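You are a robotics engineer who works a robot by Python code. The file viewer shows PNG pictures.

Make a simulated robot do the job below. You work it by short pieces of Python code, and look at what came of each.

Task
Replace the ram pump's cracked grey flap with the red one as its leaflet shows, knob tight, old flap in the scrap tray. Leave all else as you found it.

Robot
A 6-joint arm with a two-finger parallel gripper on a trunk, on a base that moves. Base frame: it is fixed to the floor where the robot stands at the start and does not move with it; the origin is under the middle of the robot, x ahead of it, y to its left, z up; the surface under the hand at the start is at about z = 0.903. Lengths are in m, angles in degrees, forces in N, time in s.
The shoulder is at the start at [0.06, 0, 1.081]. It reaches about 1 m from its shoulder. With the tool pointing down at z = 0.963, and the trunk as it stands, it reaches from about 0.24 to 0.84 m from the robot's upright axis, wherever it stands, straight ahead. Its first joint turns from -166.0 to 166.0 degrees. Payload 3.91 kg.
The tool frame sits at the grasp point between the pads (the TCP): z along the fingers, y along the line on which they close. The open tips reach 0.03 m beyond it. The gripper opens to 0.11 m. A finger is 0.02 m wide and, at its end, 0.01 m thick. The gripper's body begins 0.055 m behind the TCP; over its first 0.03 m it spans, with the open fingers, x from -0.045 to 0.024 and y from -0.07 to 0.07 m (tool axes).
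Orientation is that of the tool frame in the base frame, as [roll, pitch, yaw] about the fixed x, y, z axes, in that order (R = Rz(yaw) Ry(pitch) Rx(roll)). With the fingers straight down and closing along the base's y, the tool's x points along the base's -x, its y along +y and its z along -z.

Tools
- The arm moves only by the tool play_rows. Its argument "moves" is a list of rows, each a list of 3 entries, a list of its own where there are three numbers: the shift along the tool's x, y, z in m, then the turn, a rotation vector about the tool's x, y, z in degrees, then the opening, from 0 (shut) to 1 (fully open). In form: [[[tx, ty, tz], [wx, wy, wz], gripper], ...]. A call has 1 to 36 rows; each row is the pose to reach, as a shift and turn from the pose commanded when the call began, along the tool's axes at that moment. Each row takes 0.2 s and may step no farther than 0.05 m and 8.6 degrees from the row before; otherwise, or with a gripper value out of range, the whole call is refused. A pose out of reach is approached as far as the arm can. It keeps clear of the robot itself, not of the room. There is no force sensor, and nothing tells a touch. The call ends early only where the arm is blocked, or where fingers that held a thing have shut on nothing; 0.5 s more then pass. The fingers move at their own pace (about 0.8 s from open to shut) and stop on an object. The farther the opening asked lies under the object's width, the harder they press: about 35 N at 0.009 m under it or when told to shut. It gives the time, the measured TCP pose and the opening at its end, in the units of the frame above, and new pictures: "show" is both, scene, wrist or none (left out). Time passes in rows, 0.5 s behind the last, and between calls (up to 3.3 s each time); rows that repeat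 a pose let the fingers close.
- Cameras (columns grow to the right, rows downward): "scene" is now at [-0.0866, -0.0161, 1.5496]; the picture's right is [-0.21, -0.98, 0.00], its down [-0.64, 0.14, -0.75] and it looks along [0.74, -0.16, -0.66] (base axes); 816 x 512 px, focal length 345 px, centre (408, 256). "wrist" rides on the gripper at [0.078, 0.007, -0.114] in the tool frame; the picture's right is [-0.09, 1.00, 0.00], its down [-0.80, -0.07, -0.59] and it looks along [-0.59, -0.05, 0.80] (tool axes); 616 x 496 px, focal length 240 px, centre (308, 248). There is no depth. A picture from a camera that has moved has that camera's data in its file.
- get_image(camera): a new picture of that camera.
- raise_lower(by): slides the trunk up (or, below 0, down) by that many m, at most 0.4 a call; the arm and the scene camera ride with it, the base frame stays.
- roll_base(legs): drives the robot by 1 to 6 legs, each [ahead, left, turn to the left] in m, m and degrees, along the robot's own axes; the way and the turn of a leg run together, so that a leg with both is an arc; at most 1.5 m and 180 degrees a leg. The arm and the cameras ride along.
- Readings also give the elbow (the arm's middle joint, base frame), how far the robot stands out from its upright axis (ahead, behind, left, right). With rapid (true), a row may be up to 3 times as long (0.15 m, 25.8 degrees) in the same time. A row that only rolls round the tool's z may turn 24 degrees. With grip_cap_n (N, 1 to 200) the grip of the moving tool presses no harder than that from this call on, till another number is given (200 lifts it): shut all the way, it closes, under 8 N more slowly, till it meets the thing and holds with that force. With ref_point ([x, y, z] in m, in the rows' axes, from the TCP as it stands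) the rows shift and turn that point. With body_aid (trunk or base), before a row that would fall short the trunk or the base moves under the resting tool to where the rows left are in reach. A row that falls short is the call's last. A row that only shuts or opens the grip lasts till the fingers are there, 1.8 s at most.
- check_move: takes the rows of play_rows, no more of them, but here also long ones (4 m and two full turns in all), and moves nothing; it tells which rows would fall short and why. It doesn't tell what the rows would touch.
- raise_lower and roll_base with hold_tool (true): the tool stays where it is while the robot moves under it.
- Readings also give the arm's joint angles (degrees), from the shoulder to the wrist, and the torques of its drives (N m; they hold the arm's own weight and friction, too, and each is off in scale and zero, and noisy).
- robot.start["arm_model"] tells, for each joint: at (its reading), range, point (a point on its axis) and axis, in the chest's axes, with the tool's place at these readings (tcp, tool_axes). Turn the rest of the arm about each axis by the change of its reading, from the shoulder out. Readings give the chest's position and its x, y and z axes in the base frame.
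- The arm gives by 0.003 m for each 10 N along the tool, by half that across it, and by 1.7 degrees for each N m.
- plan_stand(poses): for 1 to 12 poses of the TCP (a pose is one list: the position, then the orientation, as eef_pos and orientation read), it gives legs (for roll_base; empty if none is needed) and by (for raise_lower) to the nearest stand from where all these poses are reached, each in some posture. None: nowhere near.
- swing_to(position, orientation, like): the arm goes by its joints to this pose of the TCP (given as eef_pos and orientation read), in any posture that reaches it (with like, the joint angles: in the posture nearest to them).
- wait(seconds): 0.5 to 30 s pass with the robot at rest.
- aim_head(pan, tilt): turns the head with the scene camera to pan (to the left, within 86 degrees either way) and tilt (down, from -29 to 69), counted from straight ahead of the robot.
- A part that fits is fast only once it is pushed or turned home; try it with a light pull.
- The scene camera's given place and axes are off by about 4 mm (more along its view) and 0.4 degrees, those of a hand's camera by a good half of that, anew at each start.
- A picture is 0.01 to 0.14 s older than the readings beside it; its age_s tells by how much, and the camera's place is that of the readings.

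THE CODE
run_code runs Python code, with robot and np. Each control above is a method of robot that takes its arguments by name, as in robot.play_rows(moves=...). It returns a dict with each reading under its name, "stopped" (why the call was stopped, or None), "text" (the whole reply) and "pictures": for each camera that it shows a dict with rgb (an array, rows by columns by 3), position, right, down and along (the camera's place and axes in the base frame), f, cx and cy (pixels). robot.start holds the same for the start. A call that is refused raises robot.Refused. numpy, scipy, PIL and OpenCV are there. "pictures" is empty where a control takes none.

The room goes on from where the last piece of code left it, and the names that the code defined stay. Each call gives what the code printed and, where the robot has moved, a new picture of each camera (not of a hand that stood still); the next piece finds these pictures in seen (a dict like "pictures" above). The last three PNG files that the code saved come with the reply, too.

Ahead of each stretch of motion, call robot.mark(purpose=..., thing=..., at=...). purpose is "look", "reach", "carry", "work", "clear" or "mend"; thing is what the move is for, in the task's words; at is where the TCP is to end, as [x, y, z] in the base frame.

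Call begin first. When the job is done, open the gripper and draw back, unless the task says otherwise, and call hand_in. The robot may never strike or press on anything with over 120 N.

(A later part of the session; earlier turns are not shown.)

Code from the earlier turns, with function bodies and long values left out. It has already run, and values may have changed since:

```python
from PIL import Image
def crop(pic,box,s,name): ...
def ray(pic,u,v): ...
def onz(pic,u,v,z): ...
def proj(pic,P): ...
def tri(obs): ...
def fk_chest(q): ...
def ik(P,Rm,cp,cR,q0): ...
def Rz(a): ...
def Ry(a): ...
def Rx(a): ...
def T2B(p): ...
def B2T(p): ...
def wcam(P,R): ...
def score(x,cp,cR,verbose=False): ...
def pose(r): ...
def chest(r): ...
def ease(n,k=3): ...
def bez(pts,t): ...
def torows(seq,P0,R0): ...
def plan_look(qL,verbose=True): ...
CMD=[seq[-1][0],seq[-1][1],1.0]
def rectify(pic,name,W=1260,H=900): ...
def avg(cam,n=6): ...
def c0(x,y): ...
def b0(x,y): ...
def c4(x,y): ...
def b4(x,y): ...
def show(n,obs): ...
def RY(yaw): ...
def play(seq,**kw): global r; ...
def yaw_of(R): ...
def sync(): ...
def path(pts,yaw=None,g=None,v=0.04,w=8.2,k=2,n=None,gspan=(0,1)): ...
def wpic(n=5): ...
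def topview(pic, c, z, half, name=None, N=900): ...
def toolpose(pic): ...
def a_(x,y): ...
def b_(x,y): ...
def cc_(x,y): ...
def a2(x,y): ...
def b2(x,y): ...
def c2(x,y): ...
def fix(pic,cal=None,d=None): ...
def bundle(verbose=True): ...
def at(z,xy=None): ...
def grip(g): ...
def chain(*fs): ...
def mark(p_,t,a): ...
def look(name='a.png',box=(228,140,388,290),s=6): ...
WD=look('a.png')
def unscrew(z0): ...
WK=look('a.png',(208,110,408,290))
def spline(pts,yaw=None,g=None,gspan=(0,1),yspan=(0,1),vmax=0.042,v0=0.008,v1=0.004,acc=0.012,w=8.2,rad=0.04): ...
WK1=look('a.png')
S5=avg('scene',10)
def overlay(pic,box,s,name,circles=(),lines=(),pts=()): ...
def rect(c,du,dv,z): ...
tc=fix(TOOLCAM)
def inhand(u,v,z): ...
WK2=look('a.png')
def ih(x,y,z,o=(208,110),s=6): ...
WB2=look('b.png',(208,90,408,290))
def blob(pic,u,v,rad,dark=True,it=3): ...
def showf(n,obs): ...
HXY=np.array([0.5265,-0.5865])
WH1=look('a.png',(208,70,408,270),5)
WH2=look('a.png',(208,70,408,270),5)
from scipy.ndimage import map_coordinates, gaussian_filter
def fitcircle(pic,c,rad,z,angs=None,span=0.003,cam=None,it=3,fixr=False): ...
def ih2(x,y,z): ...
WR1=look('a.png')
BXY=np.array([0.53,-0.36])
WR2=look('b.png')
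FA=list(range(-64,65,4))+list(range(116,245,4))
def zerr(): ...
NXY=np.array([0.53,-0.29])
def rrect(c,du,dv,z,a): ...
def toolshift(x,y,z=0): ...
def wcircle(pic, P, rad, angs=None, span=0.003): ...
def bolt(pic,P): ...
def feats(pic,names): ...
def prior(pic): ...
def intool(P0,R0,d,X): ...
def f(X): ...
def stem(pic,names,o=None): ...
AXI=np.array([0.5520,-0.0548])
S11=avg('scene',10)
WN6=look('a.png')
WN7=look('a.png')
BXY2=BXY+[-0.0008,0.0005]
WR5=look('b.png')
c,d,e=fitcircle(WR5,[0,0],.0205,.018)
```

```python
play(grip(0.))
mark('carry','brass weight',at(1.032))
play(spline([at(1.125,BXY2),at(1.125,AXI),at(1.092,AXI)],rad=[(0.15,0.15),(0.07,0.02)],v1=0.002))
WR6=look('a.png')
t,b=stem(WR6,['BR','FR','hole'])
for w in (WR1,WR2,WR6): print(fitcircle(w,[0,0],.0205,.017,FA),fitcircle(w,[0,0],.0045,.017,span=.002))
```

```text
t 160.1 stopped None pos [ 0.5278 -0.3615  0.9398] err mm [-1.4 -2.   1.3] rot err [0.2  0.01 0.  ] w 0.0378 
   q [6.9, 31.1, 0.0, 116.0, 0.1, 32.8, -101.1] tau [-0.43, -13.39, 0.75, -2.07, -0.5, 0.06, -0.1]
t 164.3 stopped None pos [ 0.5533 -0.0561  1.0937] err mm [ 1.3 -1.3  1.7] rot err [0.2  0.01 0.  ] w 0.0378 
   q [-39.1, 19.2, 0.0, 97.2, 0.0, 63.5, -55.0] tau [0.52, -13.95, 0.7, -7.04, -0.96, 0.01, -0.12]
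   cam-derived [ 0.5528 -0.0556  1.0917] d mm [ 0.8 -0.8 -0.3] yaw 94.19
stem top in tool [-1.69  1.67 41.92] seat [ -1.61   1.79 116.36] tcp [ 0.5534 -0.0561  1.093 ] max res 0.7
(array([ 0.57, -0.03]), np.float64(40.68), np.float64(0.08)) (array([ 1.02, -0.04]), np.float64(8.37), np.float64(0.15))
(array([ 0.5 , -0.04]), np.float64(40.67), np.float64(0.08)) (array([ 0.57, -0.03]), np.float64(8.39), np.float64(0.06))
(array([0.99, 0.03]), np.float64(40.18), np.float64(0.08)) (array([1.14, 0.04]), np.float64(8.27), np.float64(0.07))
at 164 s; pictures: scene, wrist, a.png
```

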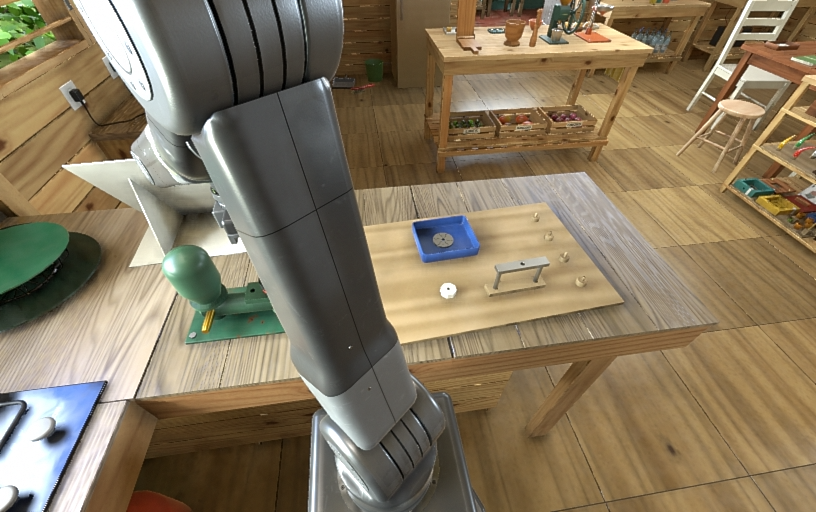

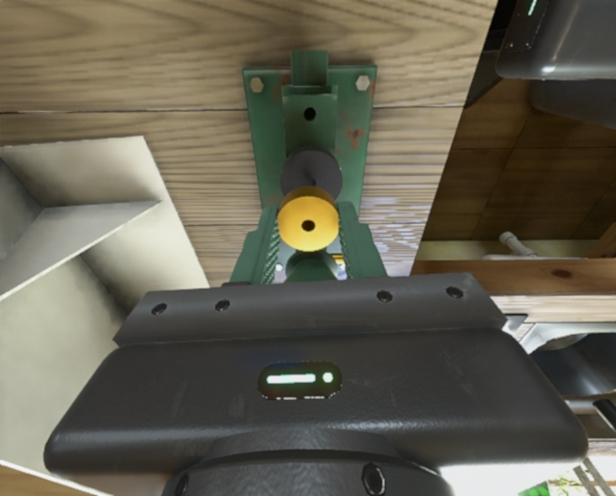

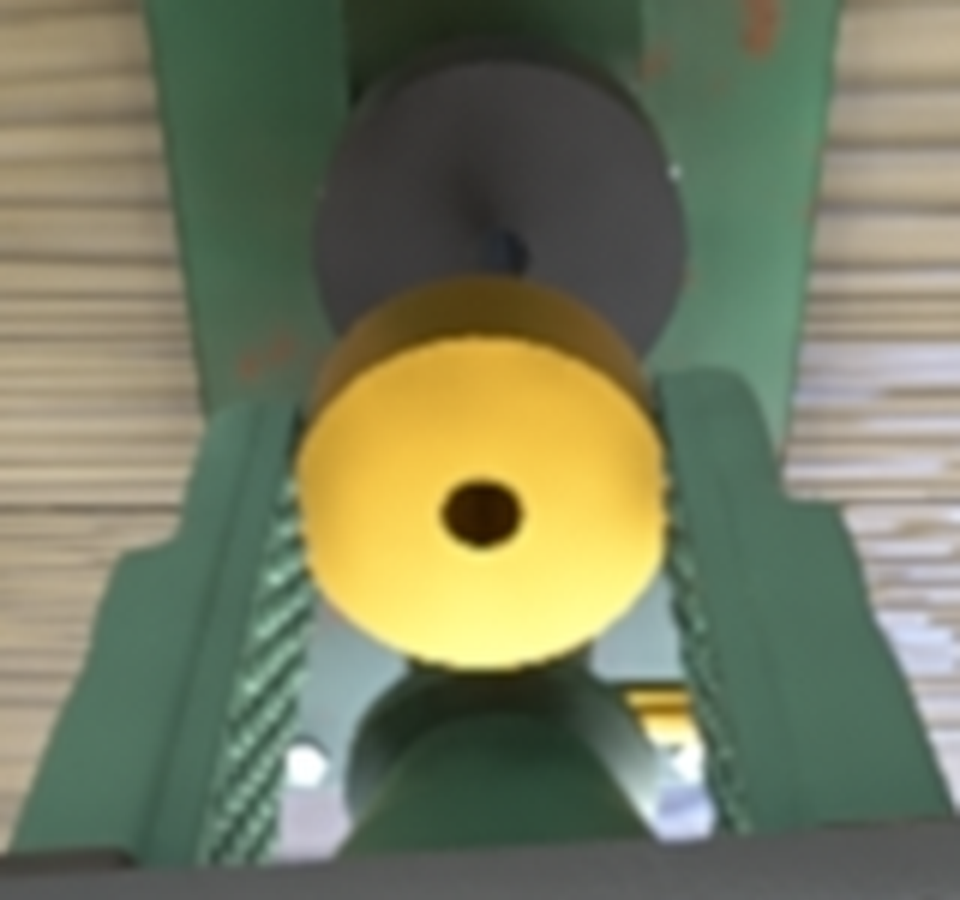

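```python
play(path([toolshift(-0.0018,0.0015,0.004)],n=3))
WR7=look('a.png');t,b=stem(WR7,['BR','FR','hole'])
d=t[:2]-[0.0003,0]
if np.linalg.norm(d)<0.0011:
    play(spline([toolshift(0.7*d[0],0.7*d[1],0.001),toolshift(0.7*d[0],0.7*d[1],0.010)],vmax=0.004,v0=0.002,v1=0.003,rad=0.0005))
    e=zerr();print(e)
    if e<0.003:
        play(spline([at(1.0315,AXI)],vmax=0.014,v0=0.005,v1=0.002,acc=0.006));print(zerr())
    WR8=look('a.png');stem(WR8,['BR','FR','hole']);print(fitcircle(WR8,[0,0],.0205,.017,FA))
```

```text
t 165.1 stopped None pos [ 0.5511 -0.0539  1.0892] err mm [ 0.7 -0.8  1.2] rot err [ 0.11 -0.09 -0.  ] w 0.0378 
   q [-39.7, 19.3, 0.0, 97.7, 0.0, 62.8, -54.4] tau [-0.06, -13.19, 0.61, -7.23, -0.92, -0.02, -0.12]
   cam-derived [ 0.5502 -0.0537  1.0891] d mm [-0.2 -0.6  1.1] yaw 94.14
stem top in tool [ 0.62 -1.15 38.63] seat [  0.64  -1.07 113.07] tcp [ 0.5504 -0.054   1.0897] max res 0.9
at 165 s; pictures: scene, wrist, a.png
```

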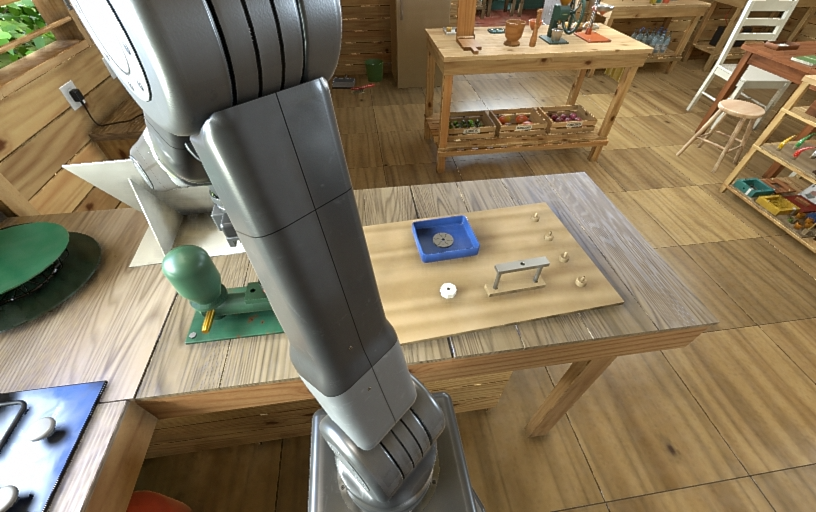

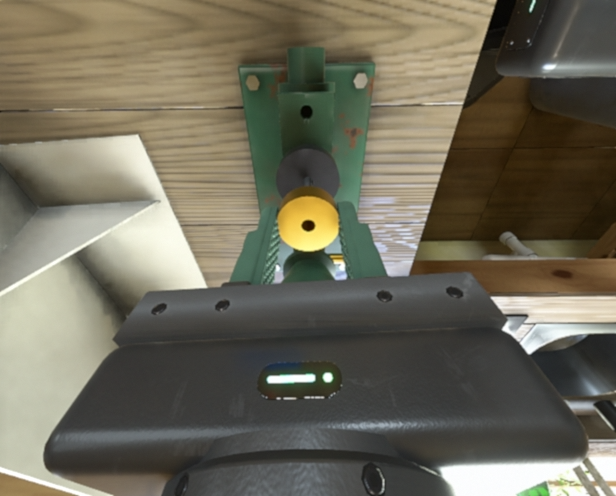

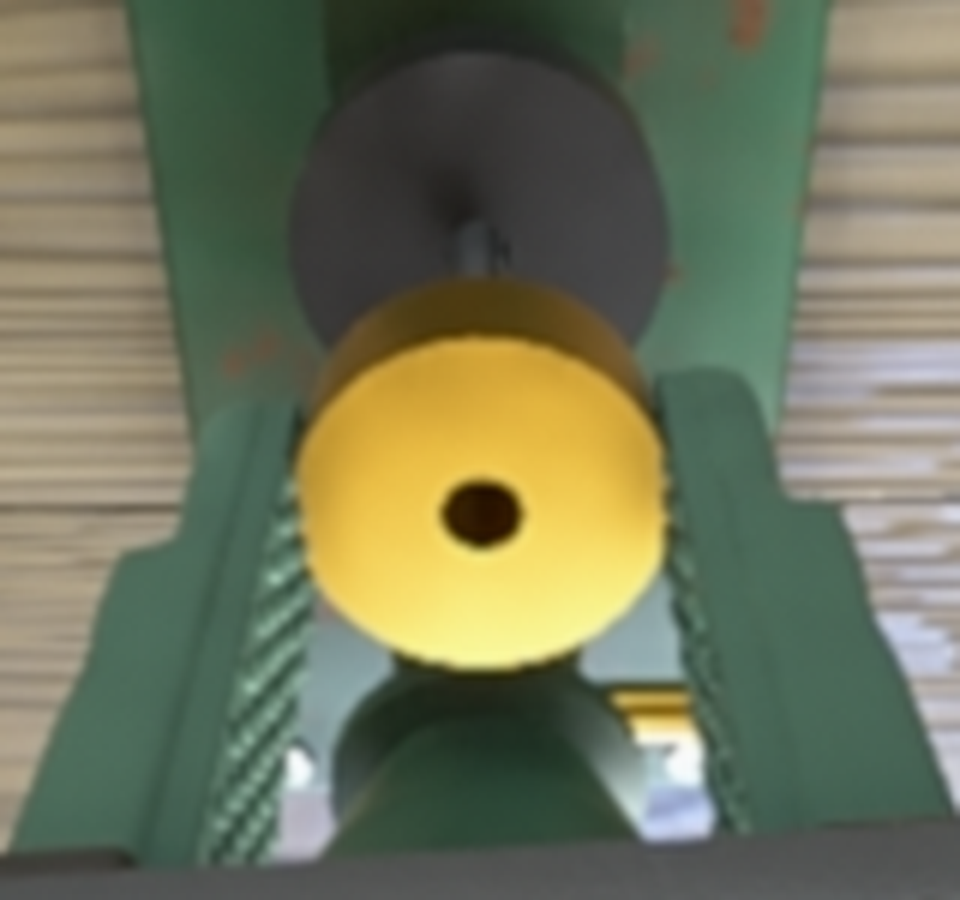

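```python
play(spline([toolshift(0.0003,-0.001,0.0012),toolshift(0.0003,-0.001,0.010)],vmax=0.003,v0=0.002,v1=0.003,rad=0.0005))
e=zerr();print(e)
if e<0.003:
    play(spline([at(1.0315,AXI)],vmax=0.014,v0=0.005,v1=0.002,acc=0.006));print(zerr())
WR8=look('a.png');stem(WR8,['BR','FR','hole']);print(fitcircle(WR8,[0,0],.0205,.017,FA))
```

```text
t 166.2 stopped None pos [ 0.5521 -0.0539  1.0802] err mm [ 0.7 -0.5  2.2] rot err [0.2  0.01 0.  ] w 0.0378 
   q [-39.6, 20.3, 0.0, 98.4, 0.0, 61.2, -54.5] tau [-0.21, -13.68, 0.48, -6.94, -1.06, 0.03, -0.03]
0.001566880972646123
t 167.6 stopped None pos [ 0.5518 -0.0548  1.0341] err mm [-0.2  0.   2.6] rot err [0.2  0.01 0.  ] w 0.0377 
   q [-39.3, 24.6, 0.0, 101.7, 0.1, 53.6, -54.8] tau [0.8, -12.53, 0.57, -4.96, -1.06, -0.27, -0.04]
0.0023229129186226327
   cam-derived [ 0.5521 -0.0548  1.0335] d mm [0.1 0.  2. ] yaw 94.11
stem top in tool [ -0.85   0.35 -16.97] seat [-0.76  0.42 57.46] tcp [ 0.5521 -0.0553  1.0341] max res 1.0
(array([0.68, 0.04]), np.float64(40.25), np.float64(0.08))
at 168 s; pictures: scene, wrist, a.png
```

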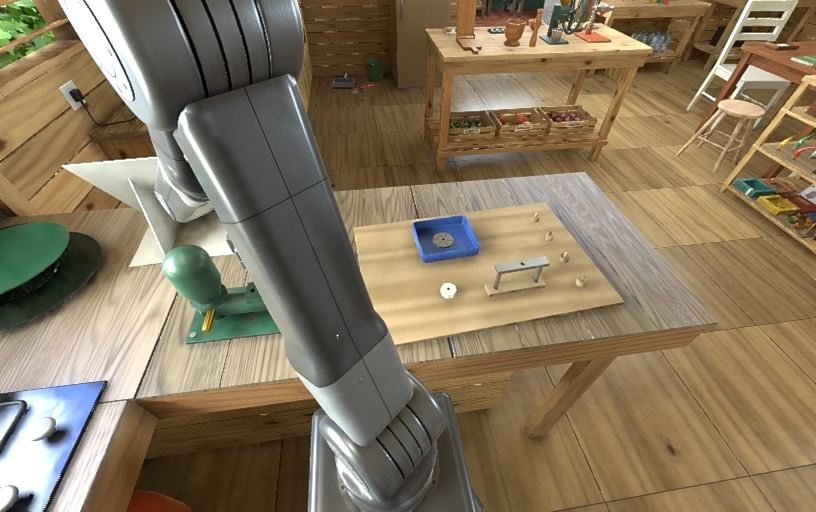

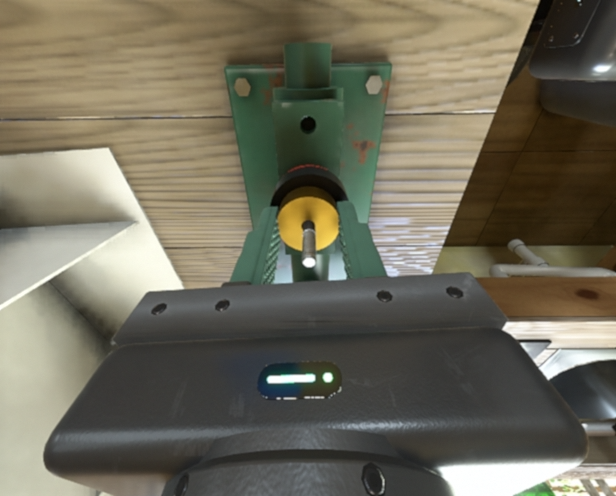

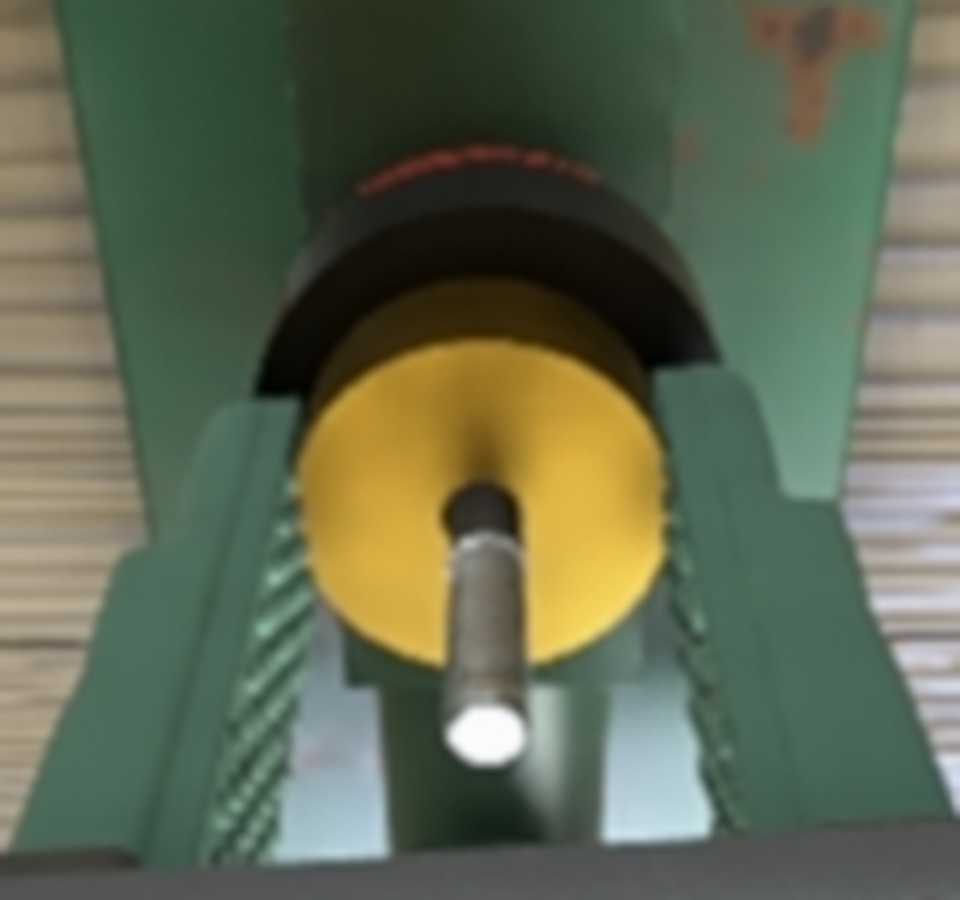

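```python
mark('clear','brass weight',at(1.10))
play(grip(0.52))
mark('reach','bridge',at(1.006,HXY))
play(spline([at(1.112,AXI),at(1.112,HXY),at(1.006,HXY)],rad=[(0.035,0.07),(0.22,0.075)],g=0.4,gspan=(0.3,0.7),v1=0.003))
WH3=look('a.png',(208,90,408,290))
S12=avg('scene',10)
overlay(S12,(235,248,315,310),14,'c.png',[(at(1.017),.019,'yellow'),(at(0.999),.019,'yellow'),(at(0.999),.0265,'cyan'),(at(0.983),.0265,'cyan'),(at(0.977),.0265,'white')],[],[(at(1.05),'red')])
def baredges(pic,z=0.0175):
    img=pic['rgb'].astype(float);out=[]
    for x in (0.055,0.045,0.035,0.025,-0.02,-0.035):
        e=[]
        for sg in(-1,1):
            ys=sg*0.011+np.linspace(-.003,.003,61);gr=0
            for dx in np.linspace(-.003,.003,7):
                uv=proj(tc,np.stack([np.full_like(ys,x+dx),ys,np.full_like(ys,z)],-1))-.5
                pr=np.stack([map_coordinates(img[...,j],[uv[:,1],uv[:,0]],order=1) for j in range(3)],-1)
                gr=gr+np.linalg.norm(gaussian_filter(pr,(3,0),order=(1,0),mode='nearest'),axis=1)
            e.append(ys[gr.argmax()]*1000)
        out.append((round(float(np.mean(e)),1),round(float(e[1]-e[0]),1)))
    return out
for w in (WB2,WH1,WH2,WH3): print(fitcircle(w,[0,0],.0045,.0175,span=.0025),baredges(w))
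```

```text
t 168.4 stopped None pos [ 0.5514 -0.0556  1.0313] err mm [-0.6 -0.8 -0.2] rot err [0.1  0.01 0.  ] w 0.0579 
   q [-39.3, 24.7, 0.0, 101.9, 0.0, 53.3, -54.8] tau [0.27, -13.61, 0.77, -5.95, -0.82, 0.17, -0.12]
t 173.5 stopped None pos [ 0.527  -0.5852  1.0056] err mm [ 0.5  1.3 -0.4] rot err [-0.21  0.19 -0.  ] w 0.0438 
   q [37.5, 33.6, 0.0, 93.1, -0.2, 53.4, -131.4] tau [-0.1, -17.68, 0.85, -5.46, -0.87, 0.0, -0.07]
   cam-derived [ 0.5265 -0.586   1.0052] d mm [ 0.   0.5 -0.8] yaw 94.12
(array([-0.83,  0.11]), np.float64(9.14), np.float64(0.1)) [(-0.0, 21.9), (-0.1, 22.0), (-0.0, 22.1), (-1.0, 22.9), (0.1, 22.3), (0.0, 22.6)]
(array([-0.74,  0.12]), np.float64(9.26), np.float64(0.11)) [(0.0, 21.6), (0.0, 21.8), (0.5, 23.1), (0.0, 22.0), (0.0, 22.0), (-0.2, 21.7)]
(array([ 0.6 , -0.04]), np.float64(9.19), np.float64(0.12)) [(0.6, 23.0), (0.5, 23.1), (0.7, 22.7), (0.5, 22.7), (-0.3, 21.4), (-0.3, 21.5)]
(array([0.26, 1.06]), np.float64(9.22), np.float64(0.1)) [(1.6, 22.9), (1.0, 21.7), (1.1, 21.8), (1.5, 22.8), (0.9, 21.6), (0.9, 21.8)]
at 174 s; pictures: scene, wrist, a.png, c.png
```

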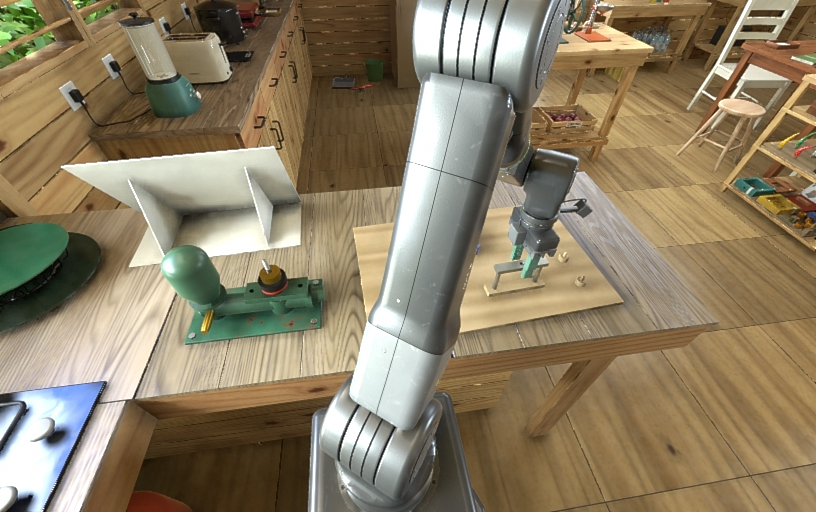

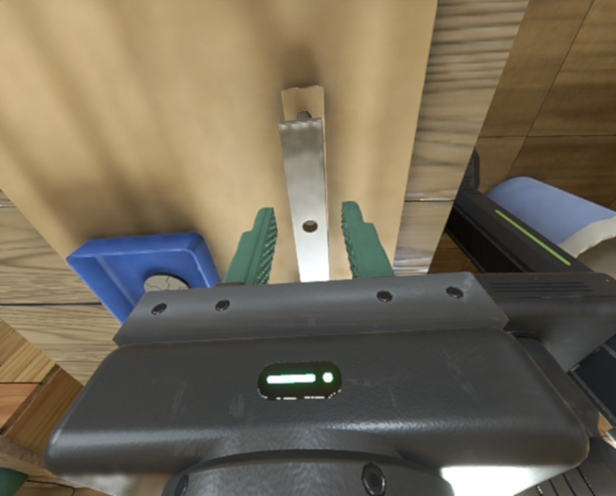

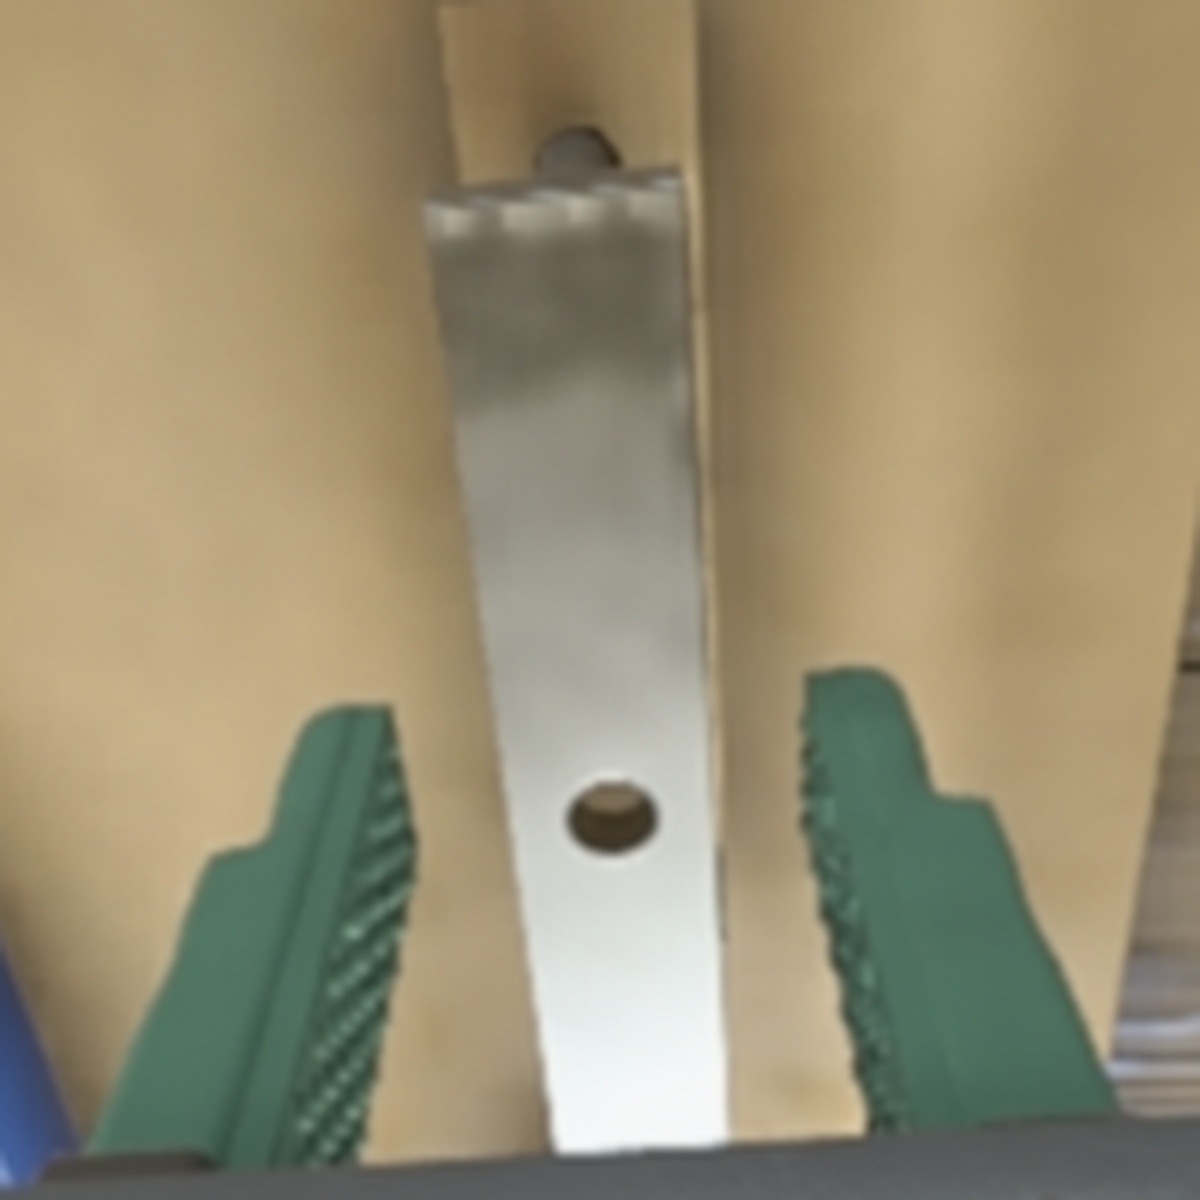

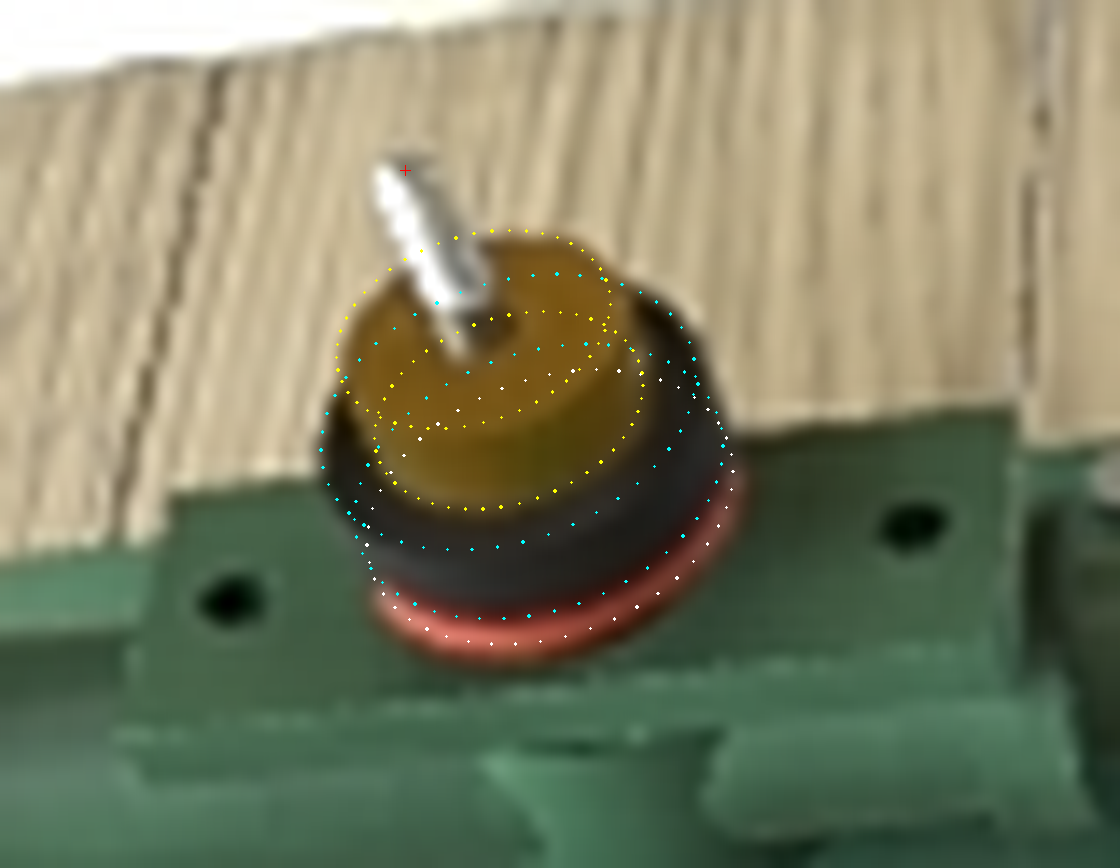

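```python
play(chain(lambda:path([toolshift(0.0005,0.0007,0)],n=1),lambda:grip(0.)))
H2=B2T(CMD[0])[:2]
AXB=np.array([0.5516,-0.0550])
mark('carry','bridge',at(1.053))
sq=spline([at(1.19,H2),at(1.19,AXB),at(1.086,AXB)],rad=[(0.15,0.22),(0.07,0.04)],yaw=90.1,yspan=(0.2,0.8),v0=0.004,v1=0.002);print(len(sq))
play(sq)
WB3=look('a.png',(208,90,408,290))
t,b=stem(WB3,['BR','FR']);stem(WB2,['BR','FR'])
print(fitcircle(WB3,[0,0],.0045,.0175,span=.0025),baredges(WB3))
Image.fromarray(np.hstack([np.array(Image.fromarray(w['rgb']).crop((268,85,338,140)).resize((700,550),Image.LANCZOS)) for w in (WB2,WB3)])).save('b.png')
```

```text
t 174.8 stopped None pos [ 0.5256 -0.5878  1.0069] err mm [-0.3 -0.7  0.9] rot err [-0.11  0.09 -0.  ] w 0.0218 
   q [37.8, 33.6, 0.0, 93.2, 0.0, 53.3, -131.8] tau [-0.62, -17.44, 0.77, -6.31, -0.81, 0.06, -0.04]
23
t 180.5 stopped None pos [ 0.5506 -0.0549  1.0868] err mm [-1.   0.1  0.8] rot err [-0.1 -0.1 -0.2] w 0.0218 
   q [-39.5, 19.6, 0.0, 98.0, -0.1, 62.3, -50.3] tau [0.3, -14.52, 0.59, -7.42, -1.06, -0.04, -0.07]
   cam-derived [ 0.5513 -0.0541  1.0855] d mm [-0.3  0.9 -0.5] yaw 90.0
stem top in tool [-0.55 -0.47 34.94] seat [ -0.72  -0.34 109.38] tcp [ 0.5511 -0.055   1.086 ] max res 0.8
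stem top in tool [-0.53 -0.92 40.12] seat [ -0.41  -1.11 114.55] tcp [ 0.5508 -0.0551  1.0912] max res 0.4
(array([-1.13,  0.14]), np.float64(9.08), np.float64(0.1)) [(-0.1, 22.0), (-0.0, 21.9), (-0.1, 22.2), (-1.2, 23.4), (0.0, 22.2), (0.0, 22.6)]
at 181 s; pictures: scene, wrist, a.png, b.png
```

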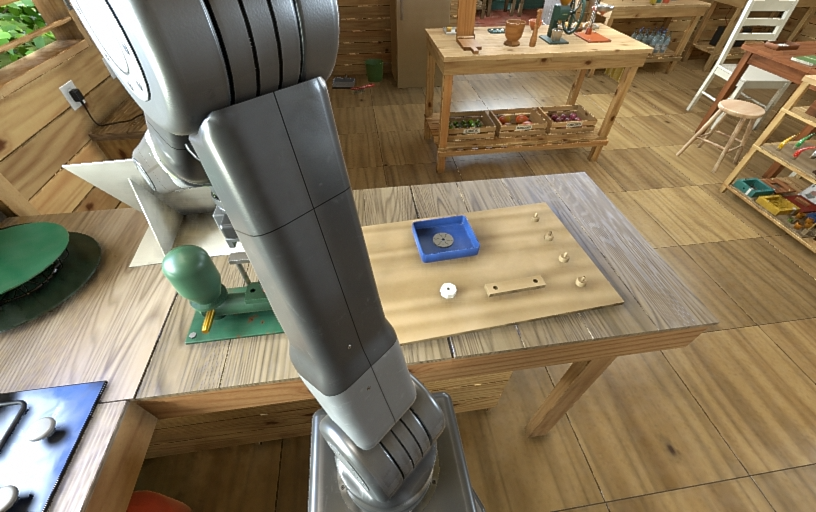

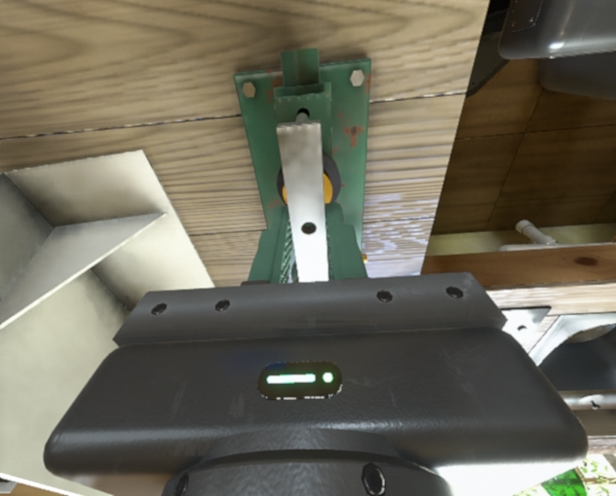

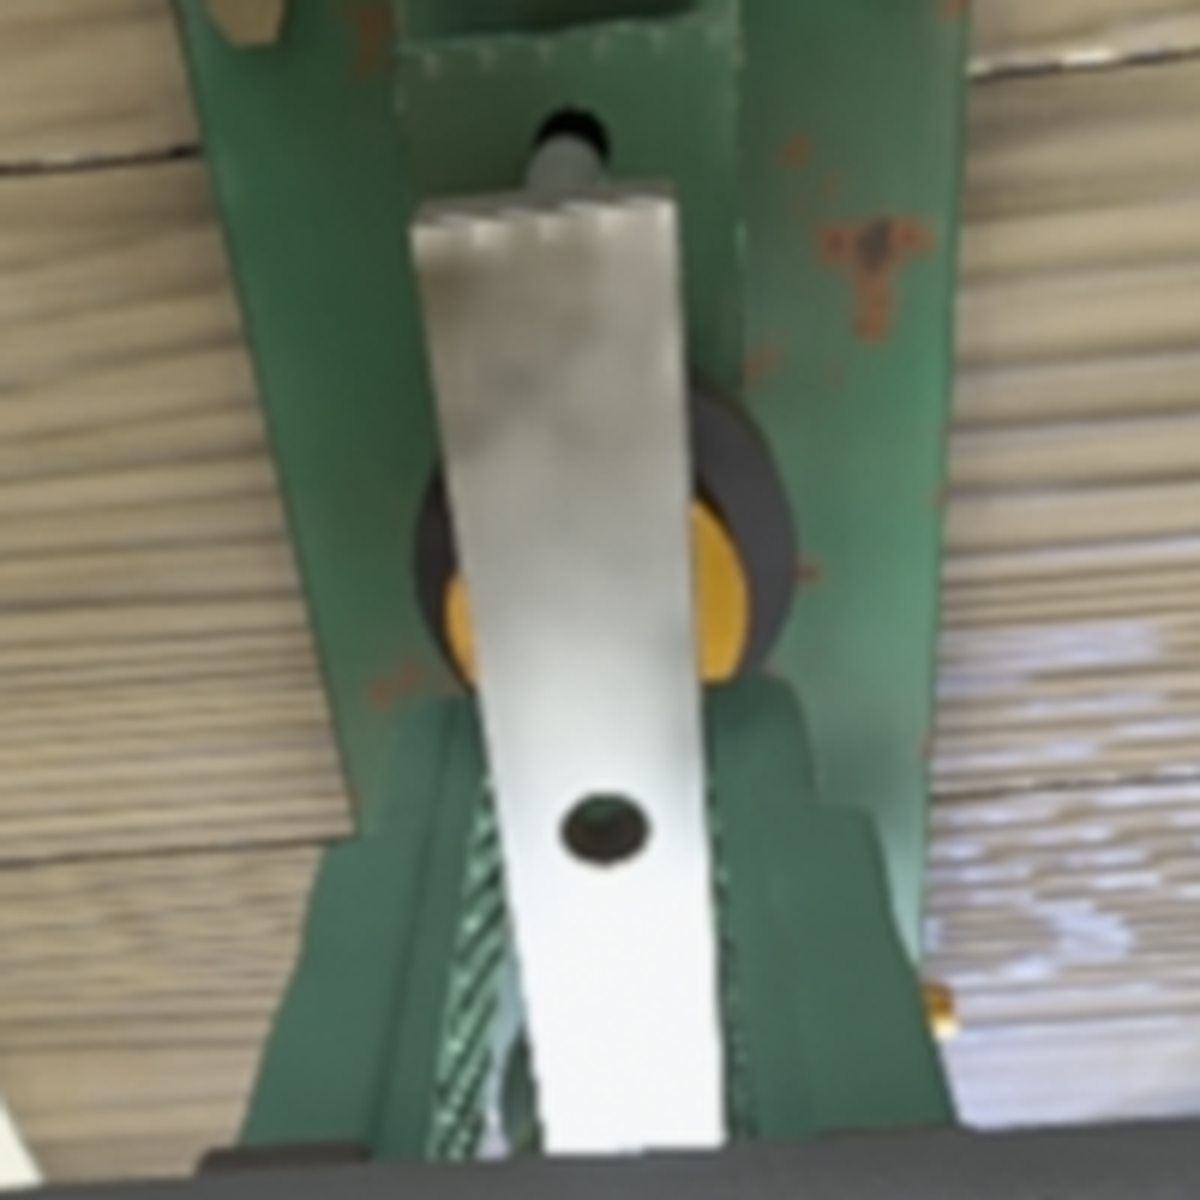

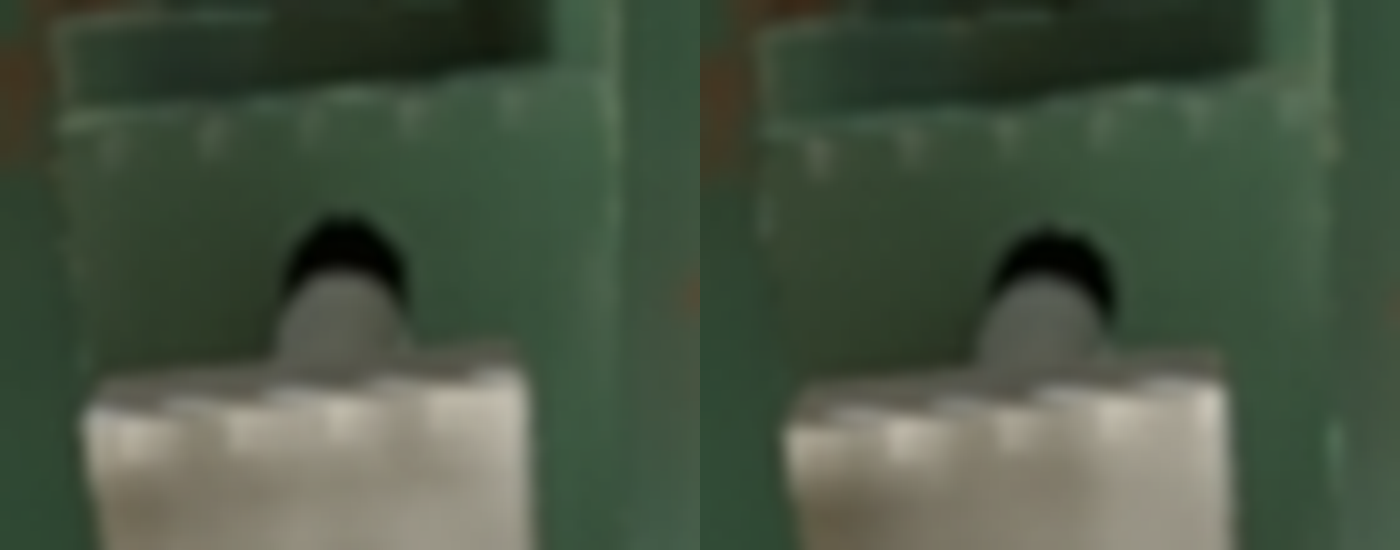

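```python
xy=toolshift(0.0004,-0.0004)[:2]
play(spline([at(1.084,xy),at(1.0695,xy)],vmax=0.004,v0=0.003,v1=0.003,rad=0.001))
e=zerr();print(e)
if e<0.003:
    play(path([at(1.059,xy)],n=3,k=1));e=zerr();print(e)
if e<0.003:
    play(path([at(1.050,xy)],n=4));e=zerr();print(e)
WB4=look('a.png',(208,90,408,290));stem(WB4,['BR','FR']);print(fitcircle(WB4,[0,0],.0045,.0175,list(range(-90,91,6)),span=.002))
```

```text
t 181.8 stopped None pos [ 0.5513 -0.0559  1.0695] err mm [-0.7 -0.5  0. ] rot err [-0.1 -0.1 -0.2] w 0.0218 
   q [-39.4, 20.9, 0.0, 99.4, -0.1, 59.6, -50.4] tau [-0.02, -14.14, 0.57, -7.26, -1.04, 0.02, -0.08]
-5.8312110005287465e-05
t 182.9 stopped None pos [ 0.5524 -0.0565  1.0599] err mm [ 0.4 -1.1  0.9] rot err [-0.1 -0.  -0.1] w 0.0218 
   q [-39.3, 22.0, 0.0, 100.1, 0.0, 58.0, -50.6] tau [1.04, -14.8, 0.37, -7.09, -1.28, -0.04, -0.09]
0.0001537239514501909
t 183.9 stopped None pos [ 0.5518 -0.0566  1.0542] err mm [-0.2 -1.2  4.2] rot err [-0.   0.1 -0.1] w 0.0218 
   q [-39.2, 22.6, 0.0, 100.4, 0.1, 57.0, -50.8] tau [-0.81, -11.8, 0.63, -6.14, -0.59, -0.47, -0.01]
0.0031142789754856626
   cam-derived [ 0.5513 -0.0547  1.052 ] d mm [-0.7  0.7  2. ] yaw 90.02
stem top in tool [-1.89  0.18  2.33] seat [-2.02  0.11 76.76] tcp [ 0.5518 -0.0564  1.0534] max res 1.2
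(array([-0.98,  0.18]), np.float64(9.13), np.float64(0.05))
at 184 s; pictures: scene, wrist, a.png
```

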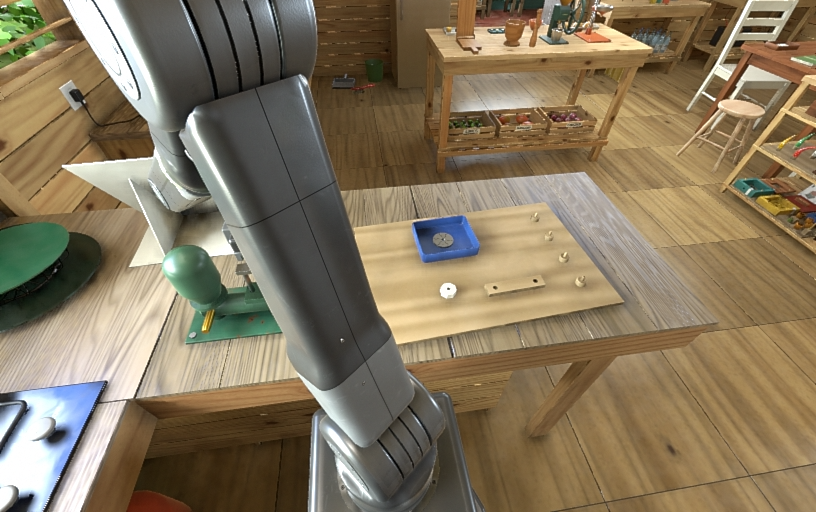

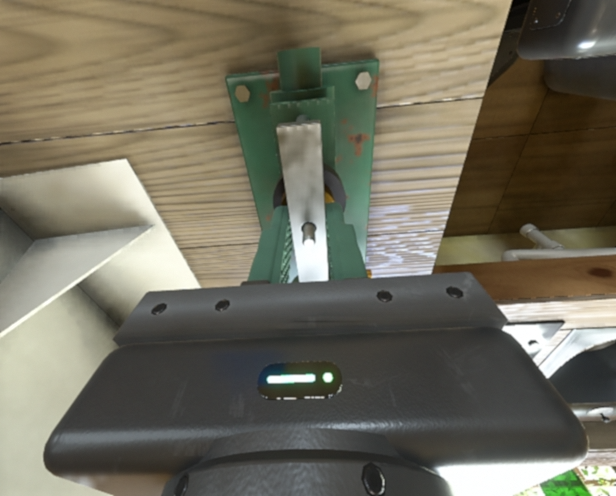

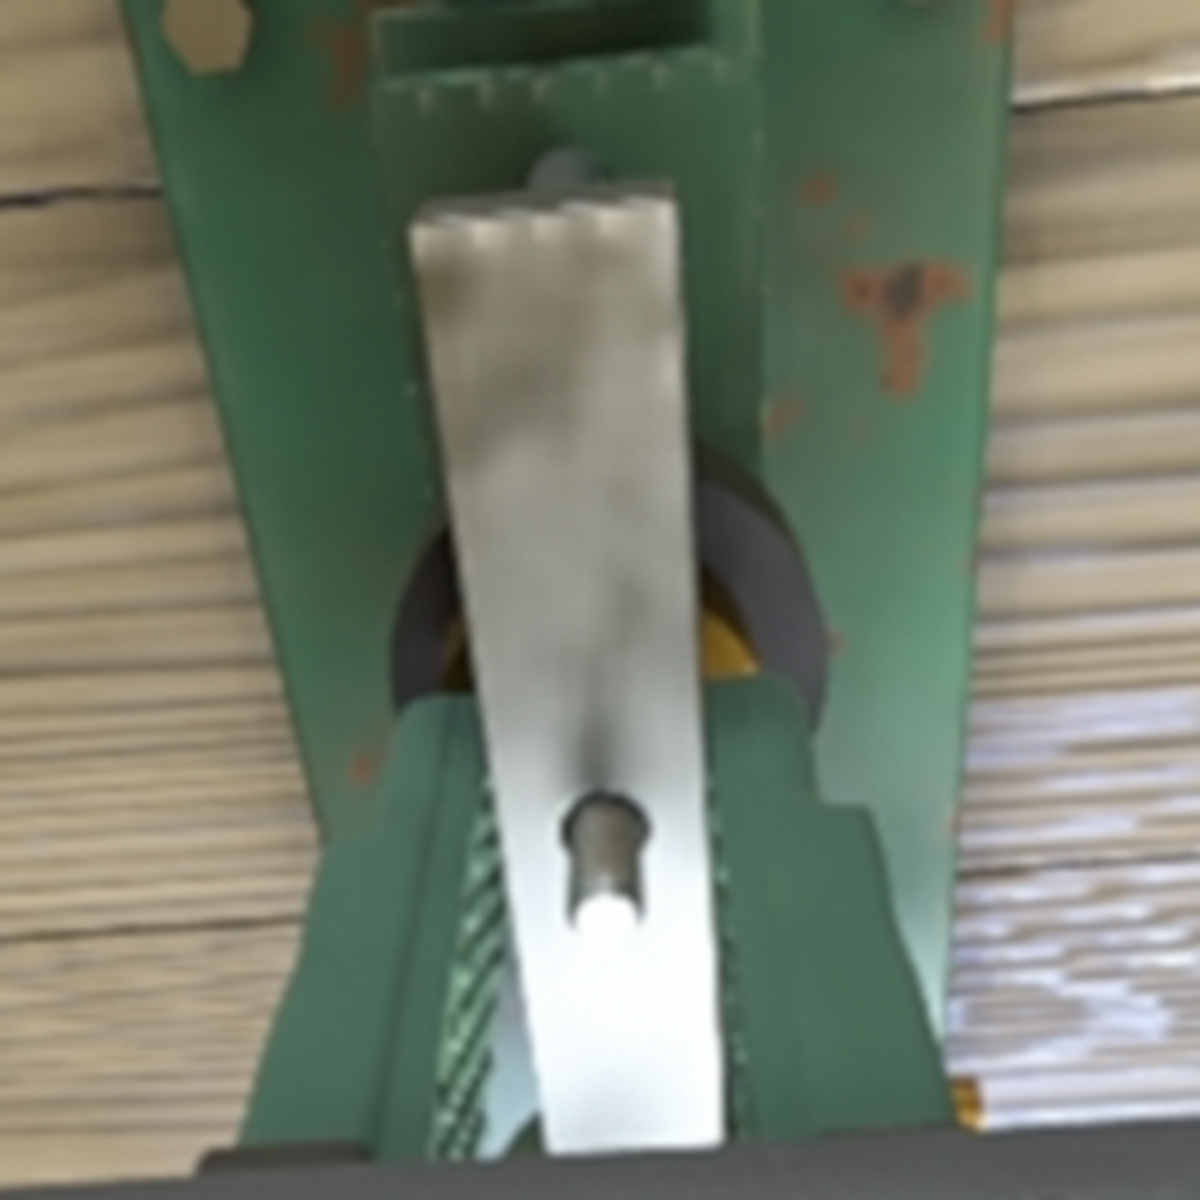

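```python
mark('clear','bridge',at(1.11))
play(chain(lambda:path([at(1.0525,AXB)],n=1),lambda:grip(0.4)))
K2=np.array([0.5292,-0.4258])
mark('reach','knob',at(0.9402,K2))
play(spline([at(1.115,AXB),at(1.115,K2),at(0.9402,K2)],rad=[(0.03,0.07),(0.18,0.135)],g=0.48,gspan=(0.3,0.7),v1=0.003))
WK3=look('a.png')
for w in (WD,WK,WK1,WK2,WK3): print(fitcircle(w,[0,0],.004,.0157,span=.0025))
S13=avg('scene',10)
Image.fromarray(np.vstack([np.array(Image.fromarray(w['rgb']).crop((225,250,325,305)).resize((1100,605),Image.LANCZOS)) for w in (S5,S13)])).save('b.png')
```

```text
t 184.8 stopped None pos [ 0.551  -0.0556  1.053 ] err mm [-0.6 -0.6  0.5] rot err [-0.   0.1 -0.1] w 0.0436 
   q [-39.3, 22.6, 0.0, 100.3, 0.1, 57.1, -50.7] tau [0.36, -13.89, 0.84, -6.07, -0.85, 0.17, -0.1]
t 188.7 stopped None pos [ 0.5291 -0.4273  0.9411] err mm [-0.1 -1.5  0.9] rot err [ 0.3 -0.1 -0.2] w 0.0531 
   q [17.9, 32.8, 0.0, 111.7, 0.3, 35.4, -107.9] tau [0.27, -15.46, 0.76, -2.68, -0.66, 0.04, -0.09]
   cam-derived [ 0.5281 -0.4273  0.9405] d mm [-1.1 -1.5  0.3] yaw 89.88
(array([-0.68, -0.04]), np.float64(8.19), np.float64(0.1))
(array([-0.19, -0.09]), np.float64(7.97), np.float64(0.09))
(array([-0.19, -0.03]), np.float64(7.77), np.float64(0.08))
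(array([0.74, 0.39]), np.float64(7.7), np.float64(0.06))
(array([-0.52, -0.17]), np.float64(7.71), np.float64(0.07))
at 189 s; pictures: scene, wrist, a.png, b.png
```

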